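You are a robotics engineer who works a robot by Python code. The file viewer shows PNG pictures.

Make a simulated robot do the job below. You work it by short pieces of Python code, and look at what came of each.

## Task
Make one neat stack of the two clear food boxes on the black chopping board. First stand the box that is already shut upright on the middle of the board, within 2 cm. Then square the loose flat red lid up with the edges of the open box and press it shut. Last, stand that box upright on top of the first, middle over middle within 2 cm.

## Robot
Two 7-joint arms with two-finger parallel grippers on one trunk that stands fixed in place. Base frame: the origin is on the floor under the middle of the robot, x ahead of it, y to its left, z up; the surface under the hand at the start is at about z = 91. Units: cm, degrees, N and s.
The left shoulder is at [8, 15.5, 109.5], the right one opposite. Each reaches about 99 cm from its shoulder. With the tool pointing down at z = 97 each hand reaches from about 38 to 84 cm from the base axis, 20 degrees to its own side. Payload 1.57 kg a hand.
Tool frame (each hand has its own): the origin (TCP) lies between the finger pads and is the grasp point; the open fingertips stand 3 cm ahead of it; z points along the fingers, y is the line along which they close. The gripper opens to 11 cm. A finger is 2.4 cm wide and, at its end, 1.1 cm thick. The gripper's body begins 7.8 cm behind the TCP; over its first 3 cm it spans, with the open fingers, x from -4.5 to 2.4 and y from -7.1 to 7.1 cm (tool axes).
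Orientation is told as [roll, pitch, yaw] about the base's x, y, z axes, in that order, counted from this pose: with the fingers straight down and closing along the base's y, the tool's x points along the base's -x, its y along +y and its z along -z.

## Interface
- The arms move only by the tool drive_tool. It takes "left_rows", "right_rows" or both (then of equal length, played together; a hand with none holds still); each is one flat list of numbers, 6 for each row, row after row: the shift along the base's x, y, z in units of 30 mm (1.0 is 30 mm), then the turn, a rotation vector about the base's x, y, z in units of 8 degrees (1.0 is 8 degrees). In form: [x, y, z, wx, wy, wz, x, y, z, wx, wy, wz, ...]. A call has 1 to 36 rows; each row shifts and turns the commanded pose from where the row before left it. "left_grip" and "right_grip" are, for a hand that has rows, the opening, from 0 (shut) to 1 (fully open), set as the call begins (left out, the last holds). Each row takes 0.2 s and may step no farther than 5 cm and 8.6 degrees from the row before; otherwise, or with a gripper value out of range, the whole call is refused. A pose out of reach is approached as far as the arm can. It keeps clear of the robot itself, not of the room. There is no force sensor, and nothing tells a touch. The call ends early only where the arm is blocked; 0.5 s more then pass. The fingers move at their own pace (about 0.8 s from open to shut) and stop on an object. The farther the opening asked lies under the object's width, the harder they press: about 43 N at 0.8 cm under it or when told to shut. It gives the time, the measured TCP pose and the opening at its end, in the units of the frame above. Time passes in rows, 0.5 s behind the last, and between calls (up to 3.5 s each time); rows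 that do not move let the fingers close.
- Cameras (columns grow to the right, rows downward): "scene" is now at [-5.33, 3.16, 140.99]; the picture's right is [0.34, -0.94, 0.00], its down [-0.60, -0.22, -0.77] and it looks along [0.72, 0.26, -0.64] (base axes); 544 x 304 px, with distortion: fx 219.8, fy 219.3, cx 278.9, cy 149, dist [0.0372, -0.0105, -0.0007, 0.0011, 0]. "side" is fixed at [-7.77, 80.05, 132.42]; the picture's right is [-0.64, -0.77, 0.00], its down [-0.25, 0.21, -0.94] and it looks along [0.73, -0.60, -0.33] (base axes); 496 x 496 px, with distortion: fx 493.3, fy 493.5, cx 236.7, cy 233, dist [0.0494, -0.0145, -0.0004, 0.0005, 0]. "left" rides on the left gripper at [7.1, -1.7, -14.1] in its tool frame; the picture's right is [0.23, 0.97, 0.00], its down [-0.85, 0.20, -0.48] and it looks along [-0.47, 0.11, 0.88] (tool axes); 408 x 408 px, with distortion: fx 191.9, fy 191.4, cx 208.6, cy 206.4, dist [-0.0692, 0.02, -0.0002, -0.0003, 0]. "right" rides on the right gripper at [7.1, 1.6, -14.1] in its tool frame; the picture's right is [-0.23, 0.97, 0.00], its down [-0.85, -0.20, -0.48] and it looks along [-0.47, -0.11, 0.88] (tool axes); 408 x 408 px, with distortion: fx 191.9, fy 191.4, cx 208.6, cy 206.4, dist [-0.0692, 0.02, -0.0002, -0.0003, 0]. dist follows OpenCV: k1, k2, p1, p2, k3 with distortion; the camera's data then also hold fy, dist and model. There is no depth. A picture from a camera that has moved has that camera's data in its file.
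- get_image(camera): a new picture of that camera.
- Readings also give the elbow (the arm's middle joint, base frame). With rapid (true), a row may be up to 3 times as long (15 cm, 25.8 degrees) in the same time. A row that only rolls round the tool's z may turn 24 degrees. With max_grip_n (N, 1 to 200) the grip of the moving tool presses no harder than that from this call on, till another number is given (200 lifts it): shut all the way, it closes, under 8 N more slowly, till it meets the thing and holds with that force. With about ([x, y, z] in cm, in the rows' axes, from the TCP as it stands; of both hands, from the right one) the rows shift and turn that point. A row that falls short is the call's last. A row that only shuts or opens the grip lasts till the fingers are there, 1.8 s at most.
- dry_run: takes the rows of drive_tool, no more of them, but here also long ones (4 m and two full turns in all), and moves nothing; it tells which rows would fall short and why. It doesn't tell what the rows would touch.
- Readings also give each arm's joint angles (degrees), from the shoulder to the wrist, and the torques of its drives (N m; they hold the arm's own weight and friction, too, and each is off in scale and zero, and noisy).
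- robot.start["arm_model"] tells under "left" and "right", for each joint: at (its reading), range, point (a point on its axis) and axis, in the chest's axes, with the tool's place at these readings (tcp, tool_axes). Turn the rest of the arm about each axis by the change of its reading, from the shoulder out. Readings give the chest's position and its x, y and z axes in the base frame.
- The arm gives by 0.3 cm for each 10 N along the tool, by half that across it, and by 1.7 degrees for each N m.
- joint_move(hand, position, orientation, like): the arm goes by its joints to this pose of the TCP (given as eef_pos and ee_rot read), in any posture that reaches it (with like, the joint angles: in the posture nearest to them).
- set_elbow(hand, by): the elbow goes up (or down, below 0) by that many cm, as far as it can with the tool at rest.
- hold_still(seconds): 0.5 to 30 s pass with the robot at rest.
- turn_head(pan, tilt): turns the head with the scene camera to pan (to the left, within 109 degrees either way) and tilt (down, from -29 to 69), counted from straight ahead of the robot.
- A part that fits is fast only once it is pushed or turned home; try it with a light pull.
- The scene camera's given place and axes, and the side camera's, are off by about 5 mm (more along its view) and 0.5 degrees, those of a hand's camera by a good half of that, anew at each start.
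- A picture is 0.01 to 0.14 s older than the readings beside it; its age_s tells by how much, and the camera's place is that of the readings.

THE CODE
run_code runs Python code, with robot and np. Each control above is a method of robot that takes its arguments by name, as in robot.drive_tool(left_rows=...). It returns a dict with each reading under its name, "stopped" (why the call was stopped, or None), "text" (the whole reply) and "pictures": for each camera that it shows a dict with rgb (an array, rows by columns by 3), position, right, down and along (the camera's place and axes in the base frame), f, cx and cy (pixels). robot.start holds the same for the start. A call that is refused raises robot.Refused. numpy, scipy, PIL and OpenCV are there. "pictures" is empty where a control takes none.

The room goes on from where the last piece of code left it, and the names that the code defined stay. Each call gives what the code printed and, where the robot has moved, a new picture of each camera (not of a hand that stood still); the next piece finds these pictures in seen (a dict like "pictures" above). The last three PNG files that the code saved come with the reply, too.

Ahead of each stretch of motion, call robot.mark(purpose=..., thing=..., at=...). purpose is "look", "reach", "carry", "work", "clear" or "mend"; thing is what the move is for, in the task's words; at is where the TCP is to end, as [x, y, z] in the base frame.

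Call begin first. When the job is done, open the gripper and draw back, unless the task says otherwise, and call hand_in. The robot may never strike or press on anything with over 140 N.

Request:
begin()

```text
The code runs in /workdir/runs/start0.
time: 0.0
left_eef_pos: [48.17, 50.86, 116.52]
left_ee_rot: [-0.2, 0.1, -0.1]
left_width: 11.0
left_joint angles: [47.8, 16.7, 14.5, 79.9, -11.9, 78.8, -32.2]
left_joint torques: [-2.94, -18.88, 1.56, -8.14, 0.0, -0.26, 0.06]
left_elbow: [18.5, 31.5, 143.85]
right_eef_pos: [51.16, 2.66, 120.64]
right_ee_rot: [-0.1, 0.1, -0.1]
right_width: 10.99
right_joint angles: [-27.2, 15.4, 1.8, 88.4, -8.7, 80.7, 30.7]
right_joint torques: [-2.25, -12.0, 2.51, -10.09, -0.05, 0.05, 0.11]
right_elbow: [20.6, -15.1, 147.1]
chest position: [8.2, 0.18, 109.44]
chest axes: [[1.0, 0.0004, -0.0028], [-0.0004, 1.0, -0.0011], [0.0028, 0.0011, 1.0]]
head pan, tilt: [20.0, 39.4]
at 0 s; pictures: scene, right, left, side
```

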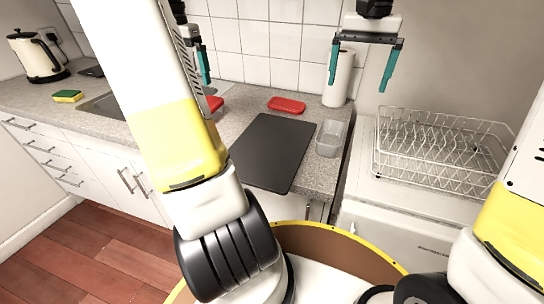

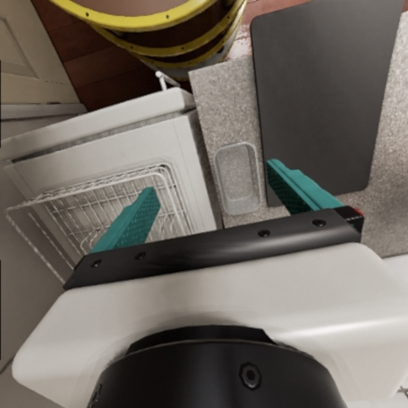

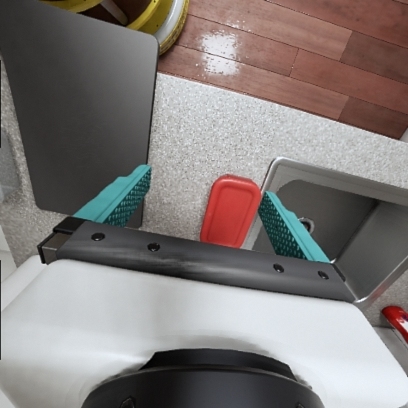

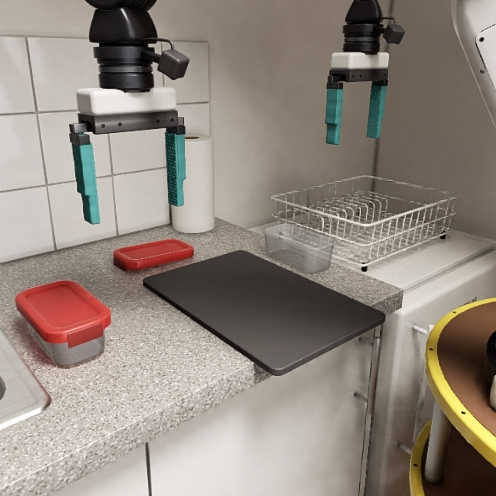

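```python
import numpy as np, cv2, json
from PIL import Image
s=robot.start
print(s.keys())
for k,p in s['pictures'].items():
    print(k,{a:(b if a!='rgb' else b.shape) for a,b in p.items()})
print(s['arm_model'])
def up(img,name,scale=3,box=None):
    im=Image.fromarray(img)
    if box: im=im.crop(box)
    im=im.resize((int(im.width*scale),int(im.height*scale)),Image.BICUBIC); im.save(name)
up(s['pictures']['side']['rgb'],'side.png',2.5)
up(s['pictures']['scene']['rgb'],'scene.png',5,(180,60,400,220))
up(s['pictures']['left']['rgb'],'left.png',3)
```

```text
dict_keys(['stopped', 'text', 'time', 'left_eef_pos', 'left_ee_rot', 'left_width', 'left_joint angles', 'left_joint torques', 'left_elbow', 'right_eef_pos', 'right_ee_rot', 'right_width', 'right_joint angles', 'right_joint torques', 'right_elbow', 'chest position', 'chest axes', 'head pan, tilt', 'pictures', 'arm_model'])
scene {'position': array([ -5.33,   3.16, 140.99]), 'right': array([ 3.416e-01, -9.398e-01,  1.000e-04]), 'down': array([-0.5987, -0.2177, -0.7708]), 'along': array([ 0.7244,  0.2633, -0.6371]), 'f': 219.8, 'cx': 278.9, 'cy': 149.0, 'fy': 219.3, 'dist': array([ 0.0372, -0.0105, -0.0007,  0.0011,  0.    ]), 'model': 'radial', 'age_s': 0.023, 'rgb': (304, 544, 3)}
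right {'position': array([ 44.28,   4.26, 134.75]), 'right': array([ 0.2262,  0.9741, -0.0015]), 'down': array([ 0.8556, -0.1979,  0.4783]), 'along': array([ 0.4657, -0.1095, -0.8782]), 'f': 191.9, 'cx': 208.6, 'cy': 206.4, 'fy': 191.4, 'dist': array([-0.0692,  0.02  , -0.0002, -0.0003,  0.    ]), 'model': 'radial', 'age_s': 0.046, 'rgb': (408, 408, 3)}
left {'position': array([ 40.98,  49.11, 130.38]), 'right': array([-0.2272,  0.9739, -0.001 ]), 'down': array([0.855 , 0.2   , 0.4785]), 'along': array([ 0.4662,  0.1079, -0.8781]), 'f': 191.9, 'cx': 208.6, 'cy': 206.4, 'fy': 191.4, 'dist': array([-0.0692,  0.02  , -0.0002, -0.0003,  0.    ]), 'model': 'radial', 'age_s': 0.04, 'rgb': (408, 408, 3)}
side {'position': array([ -7.77,  80.05, 132.42]), 'right': array([-0.6381, -0.77  ,  0.    ]), 'down': array([-0.2541,  0.2106, -0.944 ]), 'along': array([ 0.7269, -0.6023, -0.33  ]), 'f': 493.3, 'cx': 236.7, 'cy': 233.0, 'fy': 493.5, 'dist': array([ 0.0494, -0.0145, -0.0004,  0.0005,  0.    ]), 'model': 'radial', 'age_s': 0.023, 'rgb': (496, 496, 3)}
{'left': {'at': [47.76, 16.71, 14.54, 79.89, -11.91, 78.85, -32.19], 'range': [[-129.0, 129.0], [-84.0, 118.0], [-147.0, 147.0], [2.0, 147.0], [-164.0, 164.0], [-115.0, 115.0], [-172.0, 172.0]], 'point': [[-0.26, 13.0, -14.76], [-0.3, 15.38, 0.05], [1.94, 19.63, 10.79], [10.3, 31.36, 34.47], [19.73, 38.24, 36.07], [39.38, 50.62, 31.61], [39.41, 50.63, 24.61]], 'axis': [[-0.0027, 0.1582, 0.9874], [-0.74, 0.6638, -0.1084], [-0.1908, -0.3617, -0.9125], [-0.5544, 0.8069, -0.2039], [-0.831, -0.5232, 0.1888], [-0.533, 0.8461, -0.0013], [-0.0046, -0.0014, 1.0]], 'slides': [False, False, False, False, False, False, False], 'tcp': [39.49, 50.65, 7.31], 'tool_axes': [[-1.0, -0.0004, -0.0046], [-0.0004, 1.0, 0.0014], [0.0046, 0.0014, -1.0]]},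 'right': {'at': [-27.24, 15.45, 1.82, 88.39, -8.65, 80.65, 30.72], 'range': [[-129.0, 129.0], [-84.0, 118.0], [-147.0, 147.0], [2.0, 147.0], [-164.0, 164.0], [-115.0, 115.0], [-172.0, 172.0]], 'point': [[-0.26, -13.22, -14.79], [-0.3, -15.62, 0.02], [2.45, -16.03, 11.45], [12.13, -15.02, 37.41], [22.38, -9.59, 39.41], [42.46, 2.35, 35.68], [42.49, 2.35, 28.68]], 'axis': [[0.0027, 0.1604, -0.987], [-0.458, 0.8776, 0.1414], [0.2341, -0.0343, 0.9716], [-0.4851, 0.862, 0.1473], [0.8488, 0.5046, -0.1578], [-0.5112, 0.8594, -0.0013], [0.0046, 0.0013, -1.0]], 'slides': [False, False, False, False, False, False, False], 'tcp': [42.57, 2.38, 11.38], 'tool_axes': [[-1.0, -0.0004, -0.0046], [-0.0004, 1.0, 0.0013], [0.0046, 0.0013, -1.0]]}}
at 0 s; pictures: side.png, scene.png, left.png
```

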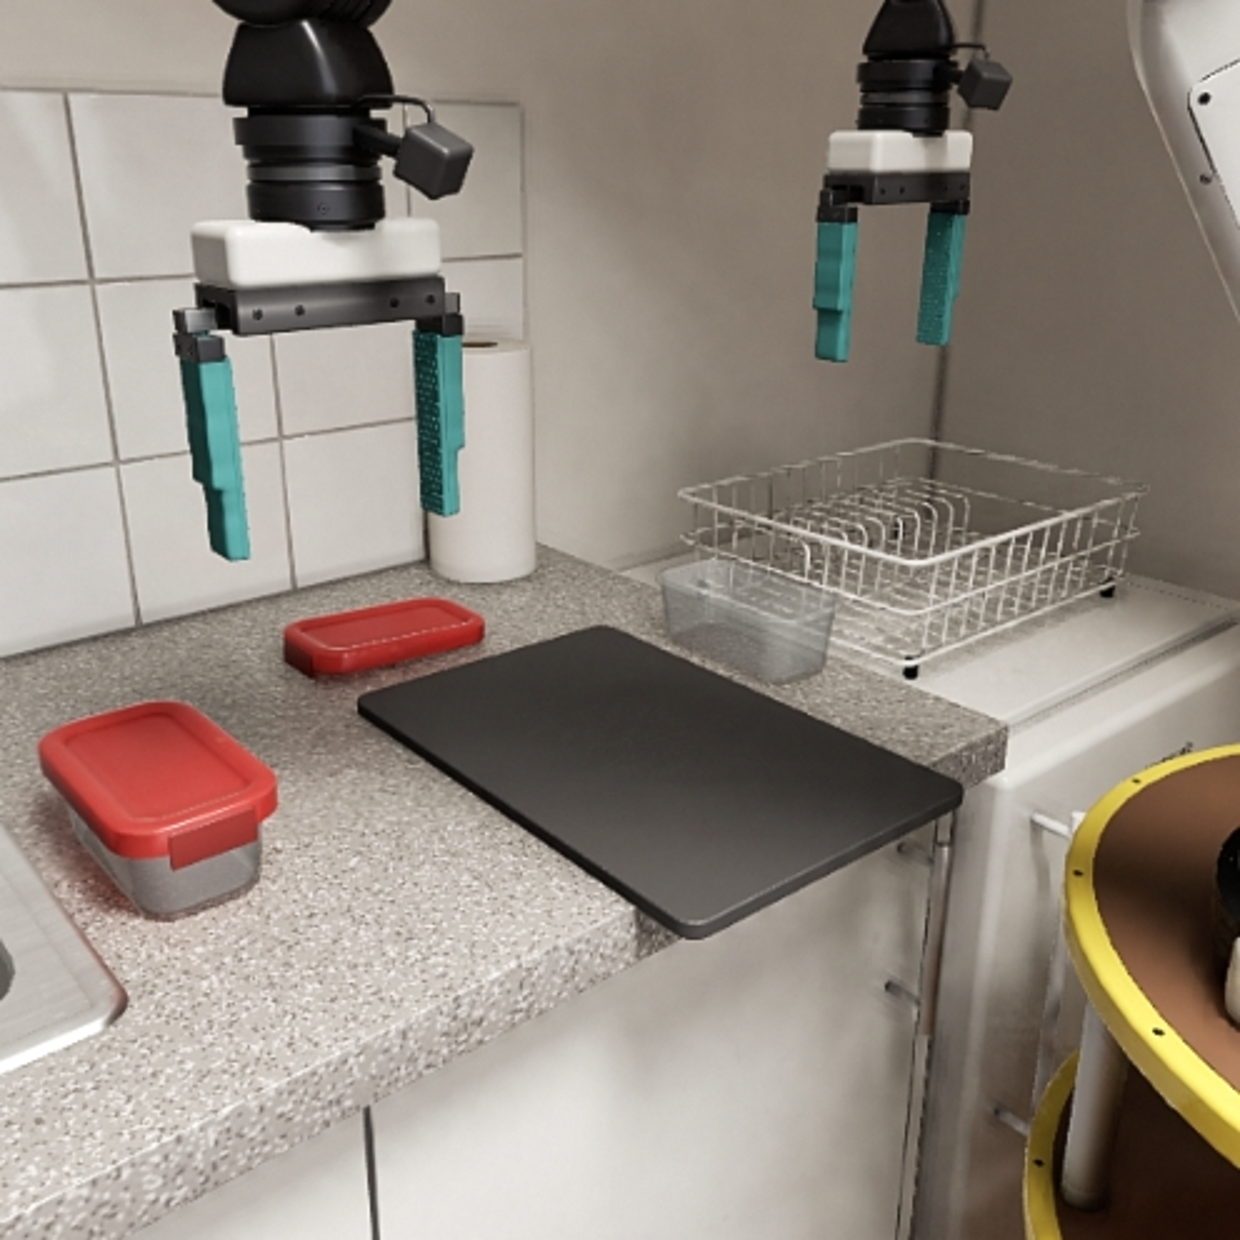

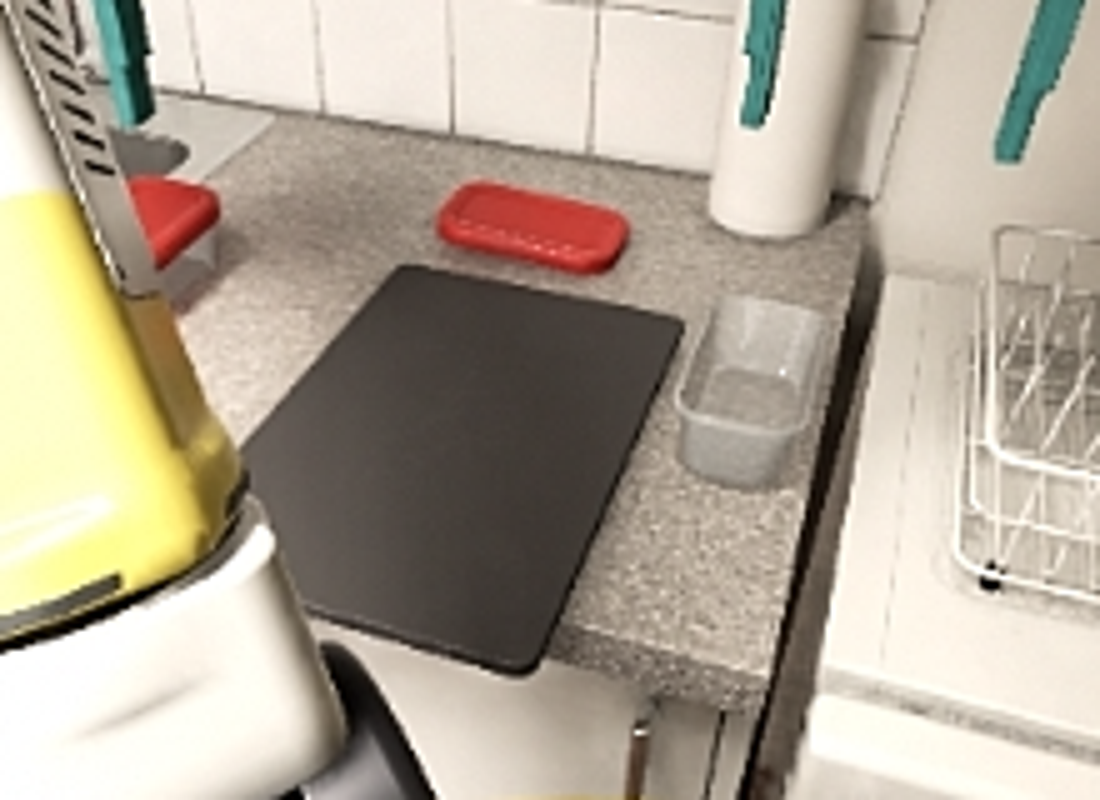

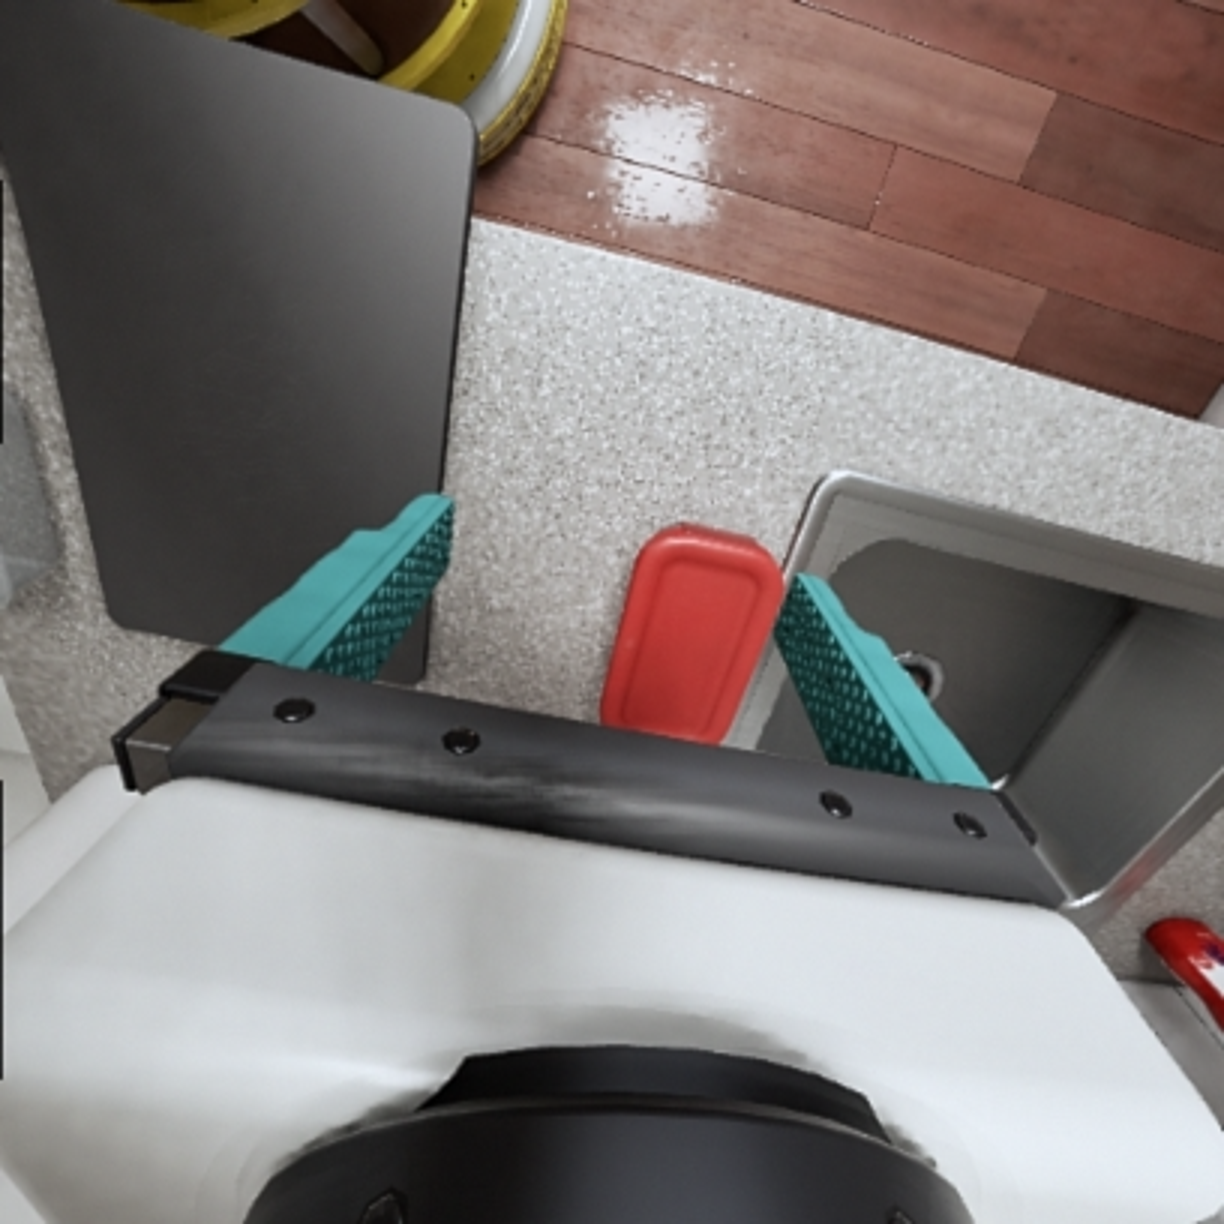

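```python
from scipy.spatial.transform import Rotation as Rot
from scipy.optimize import least_squares
def KR(p):
    K=np.array([[p['f'],0,p['cx']],[0,p['fy'],p['cy']],[0,0,1.]])
    R=np.array([p['right'],p['down'],p['along']],float)
    U,_,Vt=np.linalg.svd(R); R=U@Vt
    return K,R
def proj(p,X):
    X=np.atleast_2d(np.array(X,float)); K,R=KR(p)
    c=(X-p['position'])@R.T
    x=c[:,0]/c[:,2]; y=c[:,1]/c[:,2]; k1,k2,p1,p2,k3=p['dist']
    r2=x*x+y*y; d=1+k1*r2+k2*r2*r2+k3*r2**3
    xd=x*d+2*p1*x*y+p2*(r2+2*x*x); yd=y*d+p1*(r2+2*y*y)+2*p2*x*y
    return np.stack([K[0,0]*xd+K[0,2],K[1,1]*yd+K[1,2]],1)
def ray(p,uv):
    K,R=KR(p); uv=np.array(uv,float).reshape(-1,1,2)
    n=cv2.undistortPointsIter(uv,K,np.array(p['dist']),None,None,(3,50,1e-9)).reshape(-1,2)
    d=np.c_[n,np.ones(len(n))]@R
    return d/np.linalg.norm(d,axis=1)[:,None]
def onz(p,uv,z):
    d=ray(p,uv); t=(z-p['position'][2])/d[:,2]
    return p['position']+d*t[:,None]
def tri(obs):
    A=np.zeros((3,3));b=np.zeros(3)
    for p,uv in obs:
        d=ray(p,uv)[0];M=np.eye(3)-np.outer(d,d);A+=M;b+=M@p['position']
    X=np.linalg.solve(A,b)
    return X,[np.round(proj(p,X)[0]-uv,1) for p,uv in obs]
def ortho(p,z,xr,yr,s=20,grid=5):
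    xs=np.arange(xr[1],xr[0],-1/s); ys=np.arange(yr[1],yr[0],-1/s)
    XX,YY=np.meshgrid(xs,ys,indexing='ij')
    uv=proj(p,np.c_[XX.ravel(),YY.ravel(),np.full(XX.size,z)]).reshape(*XX.shape,2).astype(np.float32)
    im=cv2.remap(p['rgb'],uv[...,0],uv[...,1],cv2.INTER_CUBIC)
    im=np.ascontiguousarray(im)
    if grid:
        for x in range(int(np.ceil(xr[0]/grid)*grid),int(xr[1])+1,grid):
            r=int((xr[1]-x)*s); cv2.line(im,(0,r),(12,r),(0,0,255),1); cv2.putText(im,str(x),(14,r+4),0,0.4,(0,0,255),1)
            for y in range(int(np.ceil(yr[0]/grid)*grid),int(yr[1])+1,grid):
                c=int((yr[1]-y)*s); cv2.drawMarker(im,(c,r),(0,200,255),0,6,1)
        for y in range(int(np.ceil(yr[0]/grid)*grid),int(yr[1])+1,grid):
            c=int((yr[1]-y)*s); cv2.putText(im,str(y),(c-8,12),0,0.4,(0,0,255),1)
    return im
P0=s['pictures']
def crop(p,box,scale,name=None,pts=None,step=10):
    im=np.array(Image.fromarray(p['rgb']).crop(box).resize(((box[2]-box[0])*scale,(box[3]-box[1])*scale),Image.BICUBIC))
    def tp(uv): return (int(round((uv[0]-box[0]+.5)*scale-.5)),int(round((uv[1]-box[1]+.5)*scale-.5)))
    for u in range((box[0]//step+1)*step,box[2],step):
        x=tp((u,0))[0]; cv2.line(im,(x,0),(x,8),(0,0,255),1); cv2.putText(im,str(u),(x-12,20),0,0.4,(0,0,255),1)
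    for v in range((box[1]//step+1)*step,box[3],step):
        y=tp((0,v))[1]; cv2.line(im,(0,y),(8,y),(0,0,255),1); cv2.putText(im,str(v),(10,y+4),0,0.4,(0,0,255),1)
    if pts is not None:
        for q,col in pts:
            for uv in proj(p,q): cv2.circle(im,tp(uv),1,col,-1)
    if name: Image.fromarray(im).save(name)
    return im
crop(P0['side'],(0,265,125,380),9,'a.png')
crop(P0['side'],(100,205,350,295),6,'b.png')
crop(P0['right'],(180,0,408,230),5,'c.png')
```

```text
at 0 s; pictures: a.png, b.png, c.png
```

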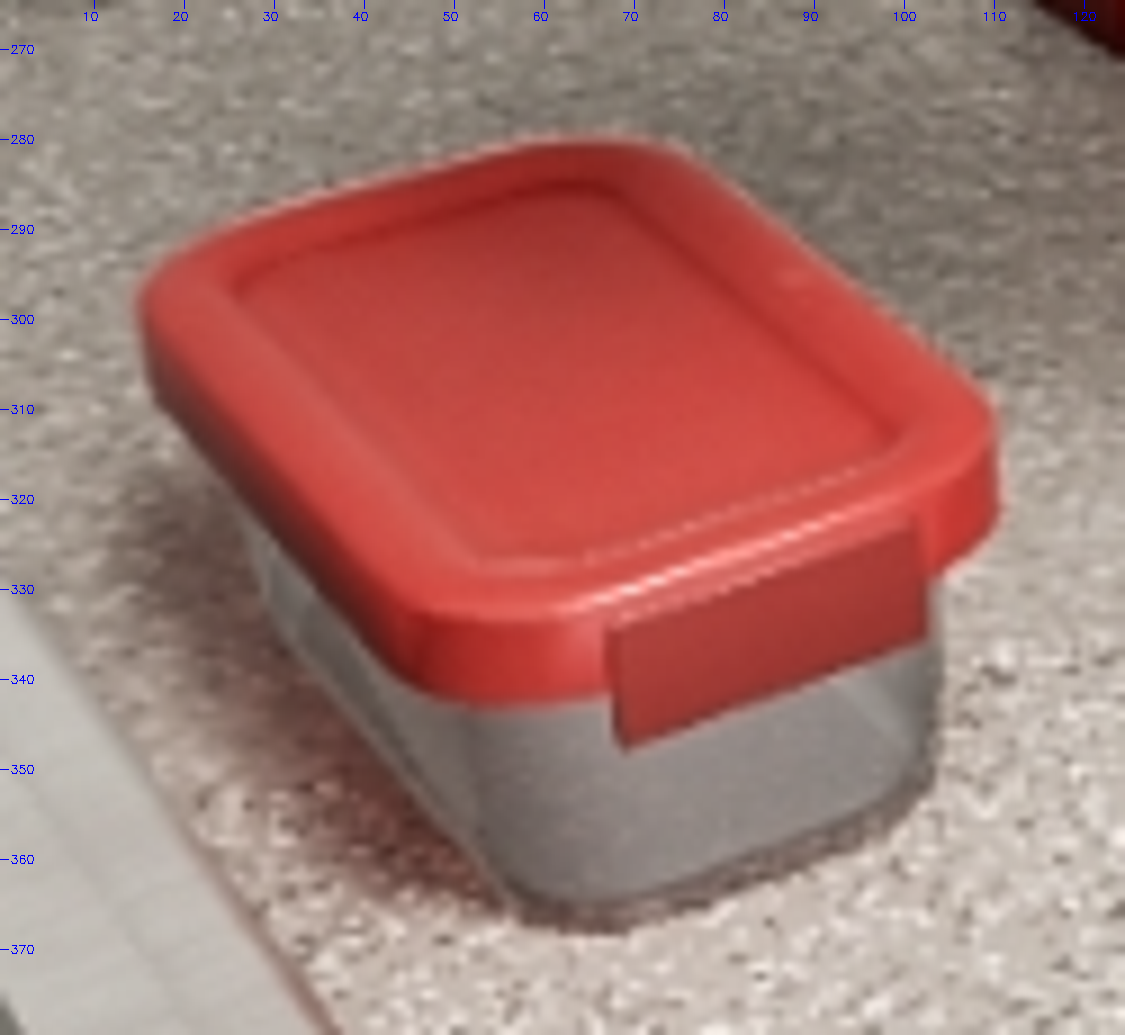

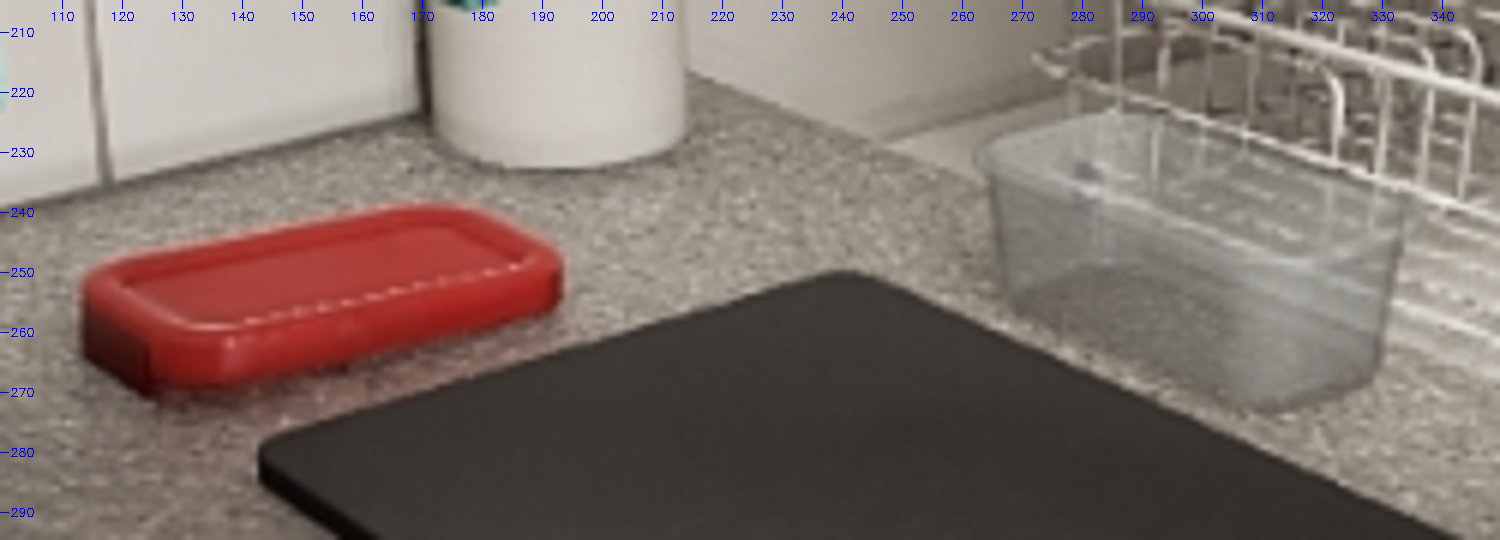

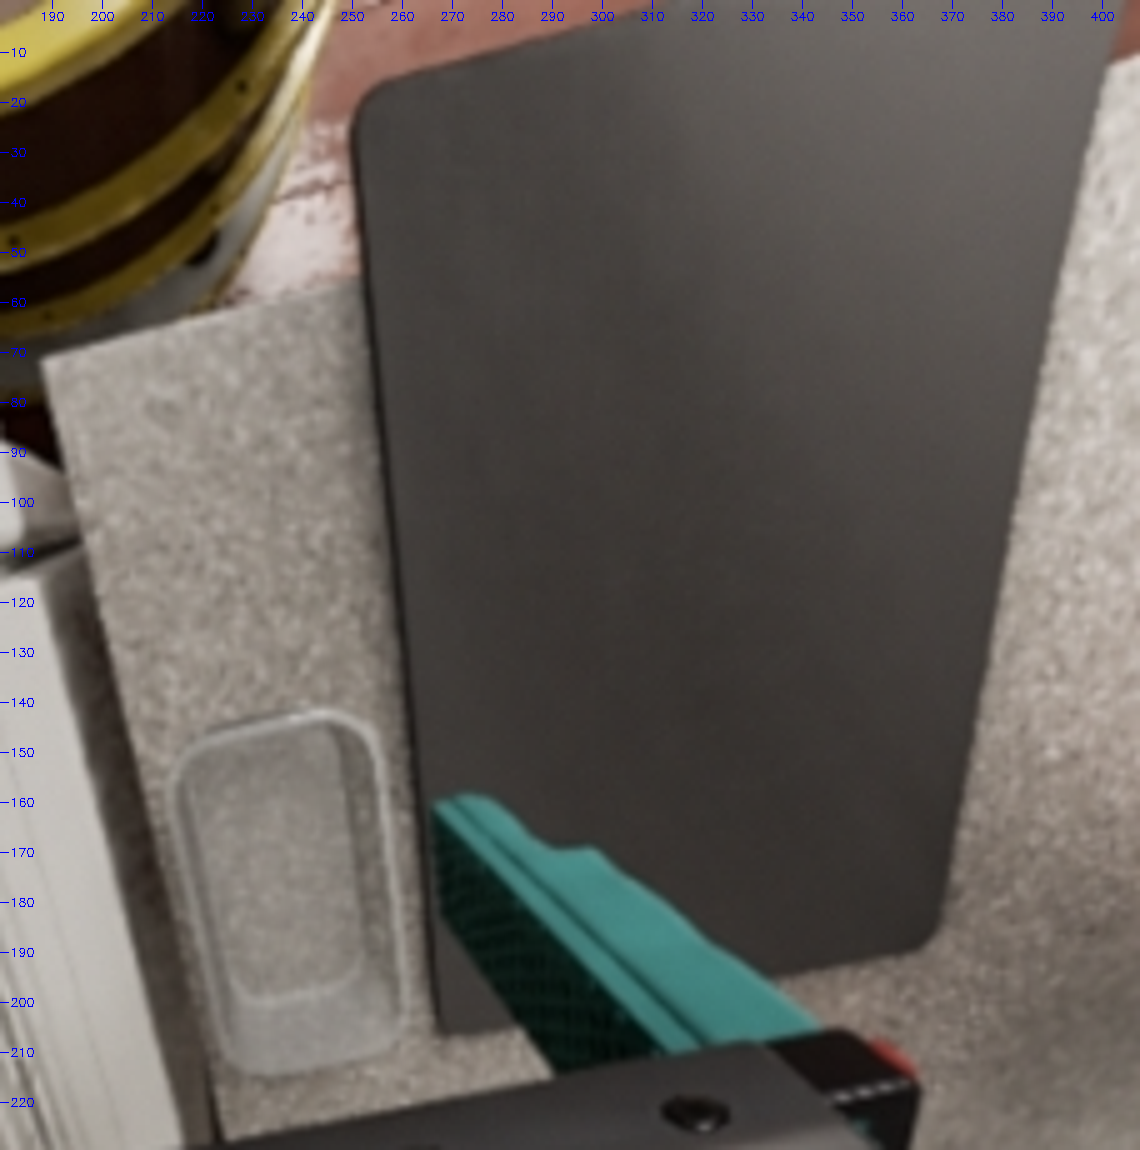

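```python
def multi(P,z,xr,yr,s,name,cams=('scene','side','left','right')):
    ims=[ortho(P[c],z,xr,yr,s) for c in cams]
    if len(ims)==4: im=np.vstack([np.hstack(ims[:2]),np.hstack(ims[2:])])
    else: im=np.hstack(ims)
    Image.fromarray(im).save(name)
multi(P0,92,(25,90),(-5,70),10,'a.png')
multi(P0,96.5,(40,80),(40,70),20,'b.png',('side','left'))
multi(P0,96,(45,80),(-5,20),20,'c.png',('side','scene','right'))
```

```text
at 0 s; pictures: a.png, b.png, c.png
```

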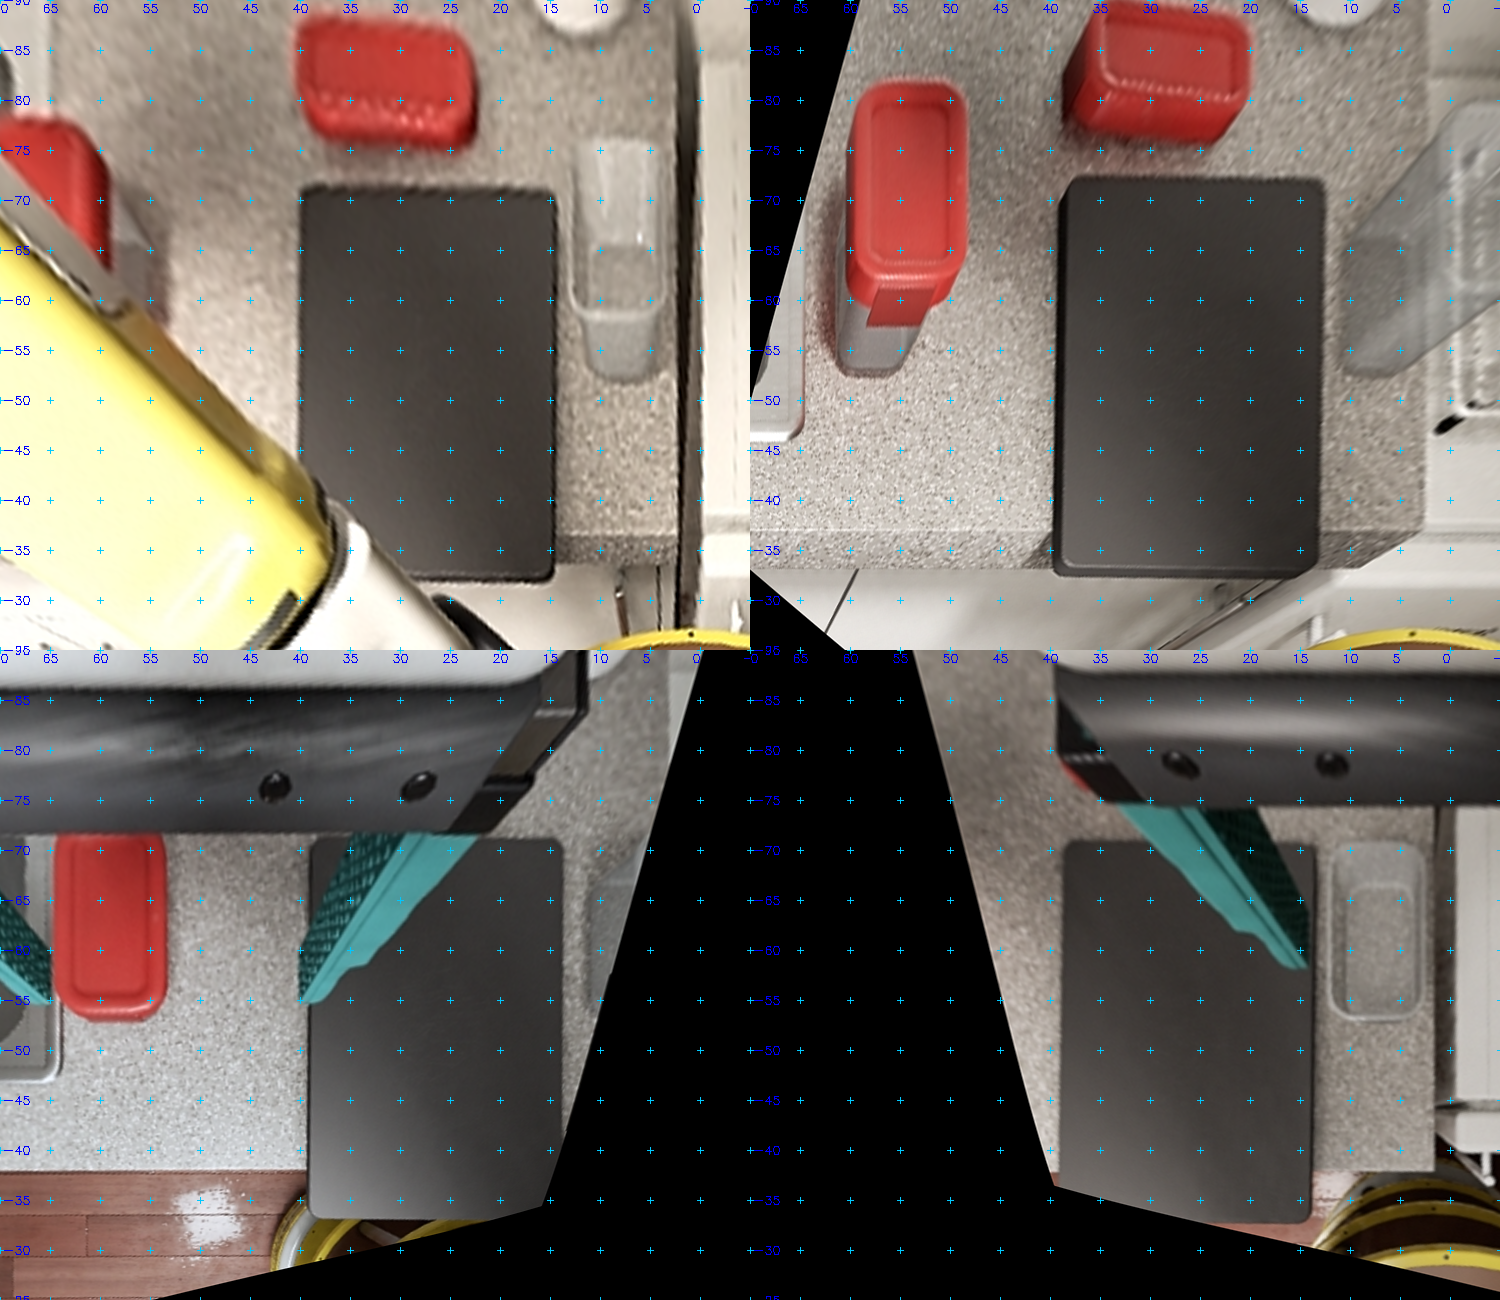

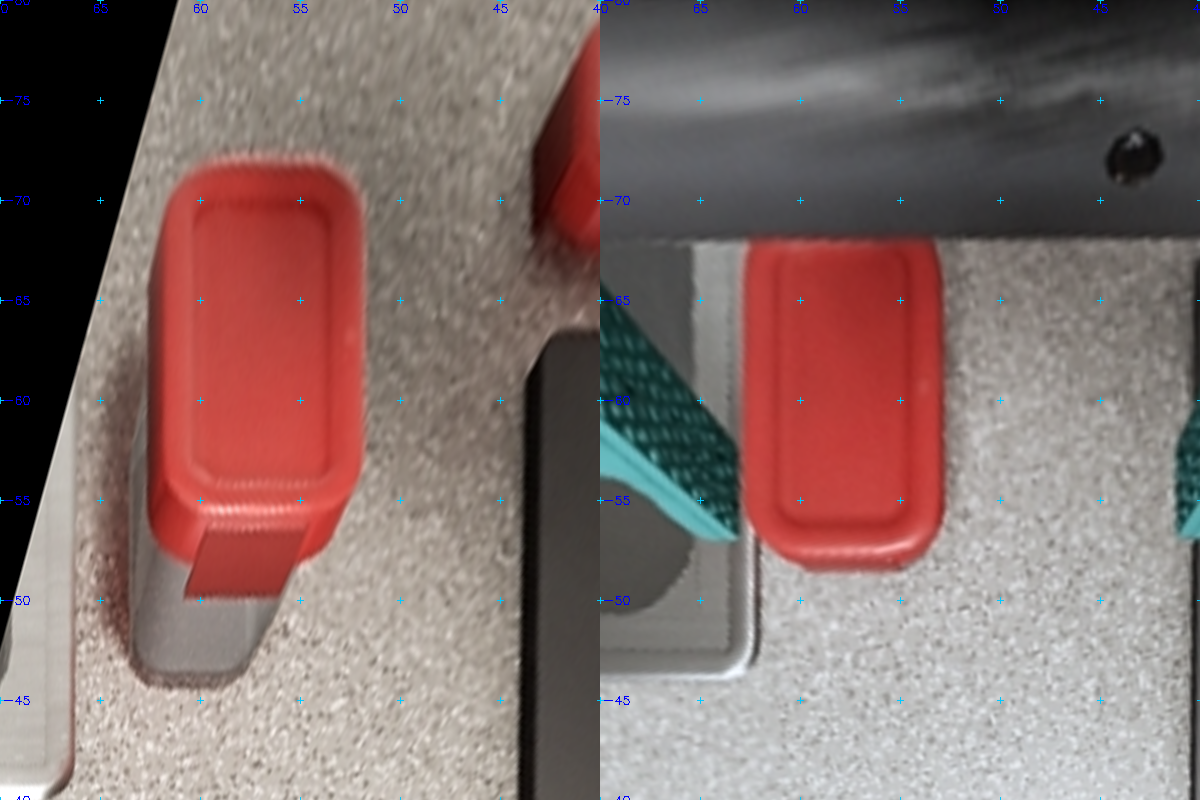

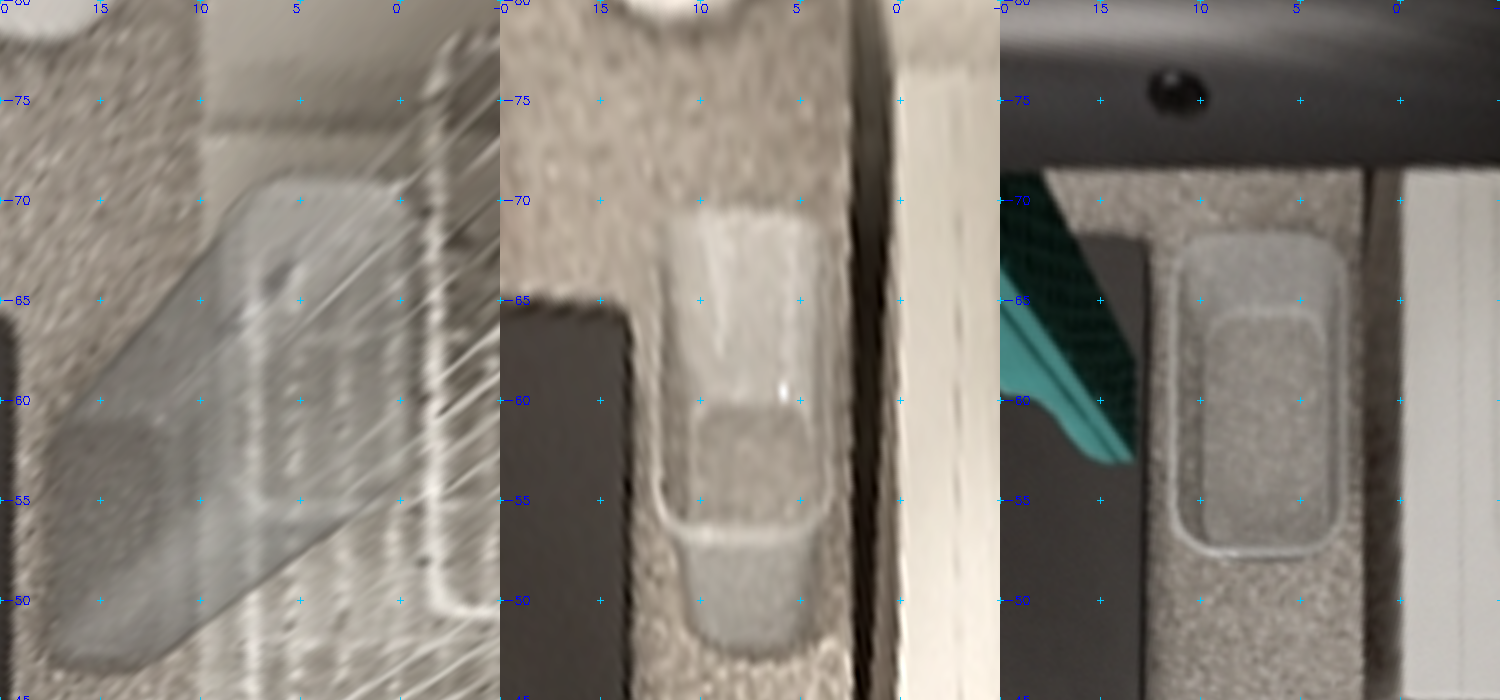

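```python
def rrect(L,W,r,n=8):
    pts=[]
    for (sx,sy,a0) in [(1,1,0),(-1,1,90),(-1,-1,180),(1,-1,270)]:
        a=np.radians(a0+np.linspace(0,90,n))
        pts.append(np.c_[sx*(L/2-r)+r*np.cos(a),sy*(W/2-r)+r*np.sin(a)])
    return np.vstack(pts)
def place(xy,z,c,yaw):
    a=np.radians(yaw);R=np.array([[np.cos(a),-np.sin(a)],[np.sin(a),np.cos(a)]])
    q=xy@R.T+np.array(c[:2]); return np.c_[q,np.zeros(len(q))+z]
from scipy.spatial import ConvexHull
def sd_hull(uv,pts):
    h=ConvexHull(uv); V=uv[h.vertices]; A=V; B=np.roll(V,-1,0)
    AB=B-A; t=np.clip(((pts[:,None]-A)*AB).sum(2)/((AB*AB).sum(1)+1e-12),0,1)
    d=np.linalg.norm(pts[:,None]-(A+t[...,None]*AB),axis=2).min(1)
    ins=((pts@h.equations[:,:2].T+h.equations[:,2]).max(1)<0)
    return np.where(ins,-d,d)
def lidparts(c,yaw,zt,L,W,r,h,tw=5.0,th=2.2,tt=0.15,e=0.3):
    body=np.vstack([place(rrect(L-2*e,W-2*e,r-e),zt,c,yaw),place(rrect(L-0.6*e,W-0.6*e,r-0.3*e),zt-0.3*e,c,yaw),place(rrect(L,W,r),zt-e,c,yaw),place(rrect(L,W,r),zt-h,c,yaw)])
    out=[body]
    for sg in (1,-1):
        q=np.array([[sg*(L/2+tt),tw/2],[sg*(L/2+tt),-tw/2],[sg*(L/2-0.1),tw/2],[sg*(L/2-0.1),-tw/2]])
        out.append(np.vstack([place(q,zt-0.45,c,yaw),place(q,zt-th,c,yaw)]))
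    return out
def sd_parts(p,parts,pts): return np.min([sd_hull(proj(p,q),pts) for q in parts],0)
def contour(f,thr,box,S=6,step=4):
    g=f[box[1]:box[3],box[0]:box[2]].astype(np.float32)
    g=cv2.resize(g,None,fx=S,fy=S,interpolation=cv2.INTER_CUBIC)
    cs,_=cv2.findContours((g>thr).astype(np.uint8),cv2.RETR_EXTERNAL,cv2.CHAIN_APPROX_NONE)
    c=max(cs,key=cv2.contourArea)[:,0,:].astype(float)
    ok=(c[:,0]>1)&(c[:,1]>1)&(c[:,0]<g.shape[1]-2)&(c[:,1]<g.shape[0]-2)
    c=c[ok][::step]
    return (c+.5)/S-.5+np.array(box[:2])
def redness(p):
    a=p['rgb'].astype(float); return a[...,0]-(a[...,1]+a[...,2])/2
def showpts(p,box,scale,pts2=None,parts=None,curves=None):
    im=crop(p,box,scale)
    def tp(uv): return (int(round((uv[0]-box[0]+.5)*scale-.5)),int(round((uv[1]-box[1]+.5)*scale-.5)))
    if pts2 is not None:
        for uv in pts2: cv2.circle(im,tp(uv),1,(0,255,0),-1)
    if parts is not None:
        for q in parts:
            uv=proj(p,q); V=uv[ConvexHull(uv).vertices]
            cv2.polylines(im,[np.array([tp(v) for v in V])],True,(255,255,0),1)
    if curves is not None:
        for q in curves:
            cv2.polylines(im,[np.array([tp(v) for v in proj(p,q)])],True,(0,255,255),1)
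    return im
def sheet(ims,name):
    H=max(i.shape[0] for i in ims)
    Image.fromarray(np.hstack([np.pad(i,((0,H-i.shape[0]),(0,4),(0,0))) for i in ims])).save(name)
C={}
C['A_side']=contour(redness(P0['side']),62,(5,270,120,355))
C['A_left']=contour(redness(P0['left']),65,(190,165,270,255))
C['L_side']=contour(redness(P0['side']),62,(105,232,200,280))
C['L_scene']=contour(redness(P0['scene']),80,(260,90,312,120))
sheet([showpts(P0['side'],(5,270,120,375),6,C['A_side']),showpts(P0['left'],(190,165,270,255),7,C['A_left'])],'a.png')
sheet([showpts(P0['side'],(105,228,200,280),8,C['L_side']),showpts(P0['scene'],(260,88,312,122),12,C['L_scene'])],'b.png')
```

```text
at 0 s; pictures: a.png, b.png
```

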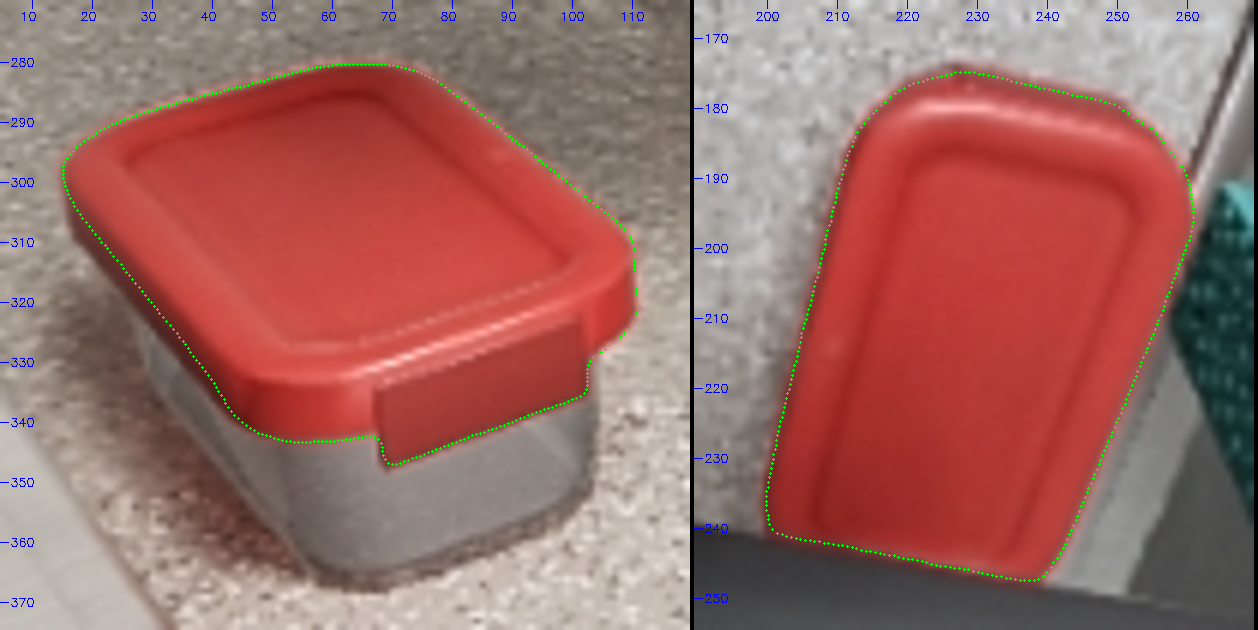

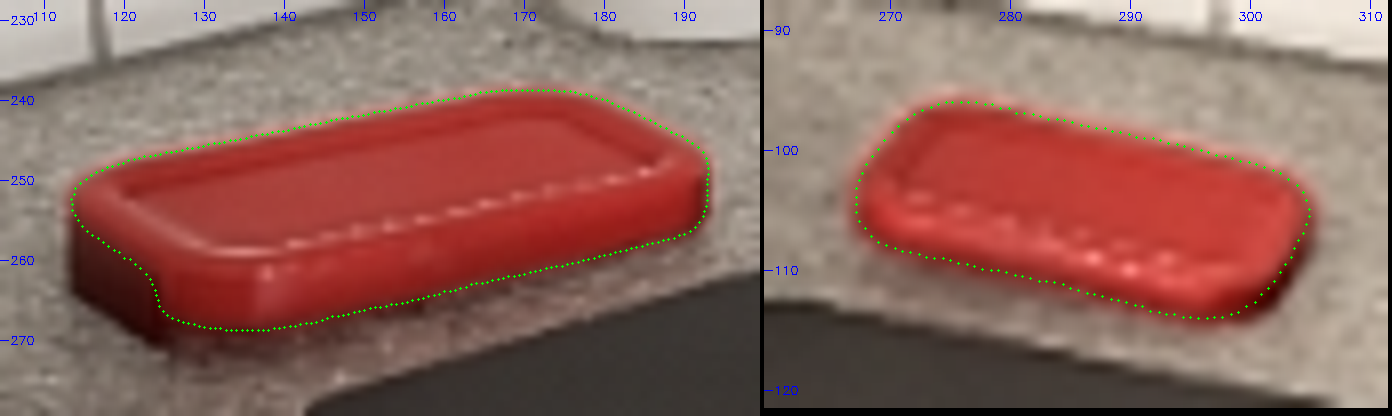

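```python
def adj(p,d):
    q=dict(p); K,R=KR(p); Rn=R@Rot.from_rotvec(np.radians(d[3:6])).as_matrix().T
    q['right'],q['down'],q['along']=Rn; q['position']=p['position']+np.array(d[:3]); return q
from scipy.ndimage import map_coordinates, gaussian_filter1d
def edge_pts(p,parts,f,rng=3.0,spacing=2.0,sign=0,ming=6):
    # search along the silhouette's normals for the strongest step of f (outward)
    out=[]
    for q in parts:
        uv=proj(p,q); V=uv[ConvexHull(uv).vertices]; V2=np.vstack([V,V[:1]])
        sl=np.r_[0,np.cumsum(np.linalg.norm(np.diff(V2,axis=0),axis=1))]
        ss=np.arange(0,sl[-1],spacing)
        g=lambda t:np.c_[np.interp(t%sl[-1],sl,V2[:,0]),np.interp(t%sl[-1],sl,V2[:,1])]
        X=g(ss); T=g(ss+.7)-g(ss-.7); T/=np.linalg.norm(T,axis=1)[:,None]; N=np.c_[T[:,1],-T[:,0]]
        ok=sd_parts(p,parts,X)>-0.2
        for x,t,n in zip(X[ok],T[ok],N[ok]):
            if not(rng+1<x[0]<f.shape[1]-rng-2 and rng+1<x[1]<f.shape[0]-rng-2): continue
            k=np.arange(-rng,rng+.01,0.1)
            pr=np.mean([map_coordinates(f,[(x[1]+k*n[1]+o*t[1]),(x[0]+k*n[0]+o*t[0])],order=1) for o in(-1,0,1)],0)
            d=gaussian_filter1d(pr,5,order=1,mode='nearest')*10
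            d=d*sign if sign else abs(d)
            i=d.argmax()
            if d[i]>ming and 2<i<len(k)-3: out.append(x+k[i]*n)
    return np.array(out)
def green(p): return p['rgb'][...,1].astype(float)
def boardparts(c,yaw,zt,L,W,r=1.3,h=1.2):
    return [np.vstack([place(rrect(L-.3,W-.3,r),zt,c,yaw),place(rrect(L,W,r),zt-.15,c,yaw),place(rrect(L,W,r),zt-h+.1,c,yaw)])]
def notteal(p,pts,rad=4):
    a=p['rgb'].astype(float); m=((a[...,1]-a[...,0])>18).astype(np.uint8); m=cv2.dilate(m,np.ones((2*rad+1,2*rad+1),np.uint8))
    return pts[m[pts[:,1].round().astype(int),pts[:,0].round().astype(int)]==0]
names=['bx','by','byaw','zc','bL','bW','bh','ax','ay','ayaw','az','L','W','r','h','th','tw','lx','ly','lyaw','lz']
x0=np.array([52,26.5,0,91,38,25,1.2,60.3,57.6,0,97.8,17,9.6,2.3,1.6,2.1,5,80,30.5,85,2.2]+[0]*24)
cams=['scene','side','left','right']
def unpack(x):
    v=dict(zip(names,x)); n=len(names)
    Pc={c:adj(P0[c],x[n+6*i:n+6*i+6]) for i,c in enumerate(cams)}
    M={'B':boardparts((v['bx'],v['by']),v['byaw'],v['zc']+v['bh'],v['bL'],v['bW'],h=v['bh']),
       'A':lidparts((v['ax'],v['ay']),v['ayaw'],v['az'],v['L'],v['W'],v['r'],v['h'],v['tw'],v['th']),
       'L':lidparts((v['lx'],v['ly']),v['lyaw'],v['zc']+v['lz'],v['L'],v['W'],v['r'],v['h'],v['tw'],v['th'])}
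    return v,Pc,M
def getobs(x,rng):
    v,Pc,M=unpack(x); O={}
    for c in cams:
        e=notteal(Pc[c],edge_pts(Pc[c],M['B'],green(Pc[c]),rng,4,1,12))
        if c=='scene': e=e[(e[:,0]>245)|(e[:,1]<145)]
        if c=='left': e=e[e[:,1]<212]
        O[('B',c)]=e
    for m,c in [('A','side'),('A','left'),('L','side'),('L','scene')]:
        e=notteal(Pc[c],edge_pts(Pc[c],M[m],green(Pc[c]),rng,2,1,8),2)
        if c=='left': e=e[e[:,1]<238]
        O[(m,c)]=e
    return O
sig=np.r_[[.6,.6,.6,.5,.5,.5]*2,[.3,.3,.3,.3,.3,.3]*2]
def res(x,O):
    v,Pc,M=unpack(x)
    r=[sd_parts(Pc[c],M[m],e)/0.5 for (m,c),e in O.items()]
    return np.concatenate(r+[x[len(names):]/sig*2,[(v['zc']-91)/0.3,(v['bh']-1.2)/0.3]])
x=x0.copy()
for rng in (8,5,3,2):
    O=getobs(x,rng)
    x=least_squares(res,x,args=(O,),loss='soft_l1',max_nfev=25).x
v,Pc,M=unpack(x); print({k:round(a,2) for k,a in v.items()}); print(x[len(names):].reshape(4,6).round(2))
for (m,c),e in O.items(): print(m,c,len(e),np.median(abs(sd_parts(Pc[c],M[m],e))).round(2))
sheet([showpts(Pc['side'],(5,270,120,375),6,O[('A','side')],M['A']),showpts(Pc['left'],(190,165,270,255),7,O[('A','left')],M['A'])],'a.png')
sheet([showpts(Pc['side'],(105,228,200,280),8,O[('L','side')],M['L']),showpts(Pc['scene'],(260,88,312,122),12,O[('L','scene')],M['L'])],'b.png')
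sheet([showpts(Pc['side'],(130,240,400,390),2,O[('B','side')],M['B']),showpts(Pc['scene'],(210,100,330,200),3,O[('B','scene')],M['B']),showpts(Pc['left'],(0,0,170,240),2,O[('B','left')],M['B']),showpts(Pc['right'],(240,0,408,220),2,O[('B','right')],M['B'])],'c.png')
xfit=x.copy()
```

```text
{'bx': np.float64(51.08), 'by': np.float64(26.25), 'byaw': np.float64(-0.81), 'zc': np.float64(91.0), 'bL': np.float64(38.03), 'bW': np.float64(24.93), 'bh': np.float64(1.26), 'ax': np.float64(59.27), 'ay': np.float64(57.28), 'ayaw': np.float64(0.28), 'az': np.float64(97.75), 'L': np.float64(16.11), 'W': np.float64(9.42), 'r': np.float64(2.56), 'h': np.float64(1.84), 'th': np.float64(2.71), 'tw': np.float64(4.95), 'lx': np.float64(79.41), 'ly': np.float64(30.0), 'lyaw': np.float64(85.44), 'lz': np.float64(2.2)}
[[ 0.22  0.11 -0.52 -0.63  0.13 -0.17]
 [-0.17 -0.88 -0.57  0.17  0.12  0.02]
 [-0.    0.32  0.01 -0.77  1.18 -0.32]
 [-0.   -0.11  0.22  0.12  0.89  0.12]]
B scene 56 0.13
B side 140 0.1
B left 74 0.19
B right 115 0.21
A side 130 0.19
A left 81 0.13
L side 102 0.61
L scene 55 0.16
at 0 s; pictures: a.png, b.png, c.png
```

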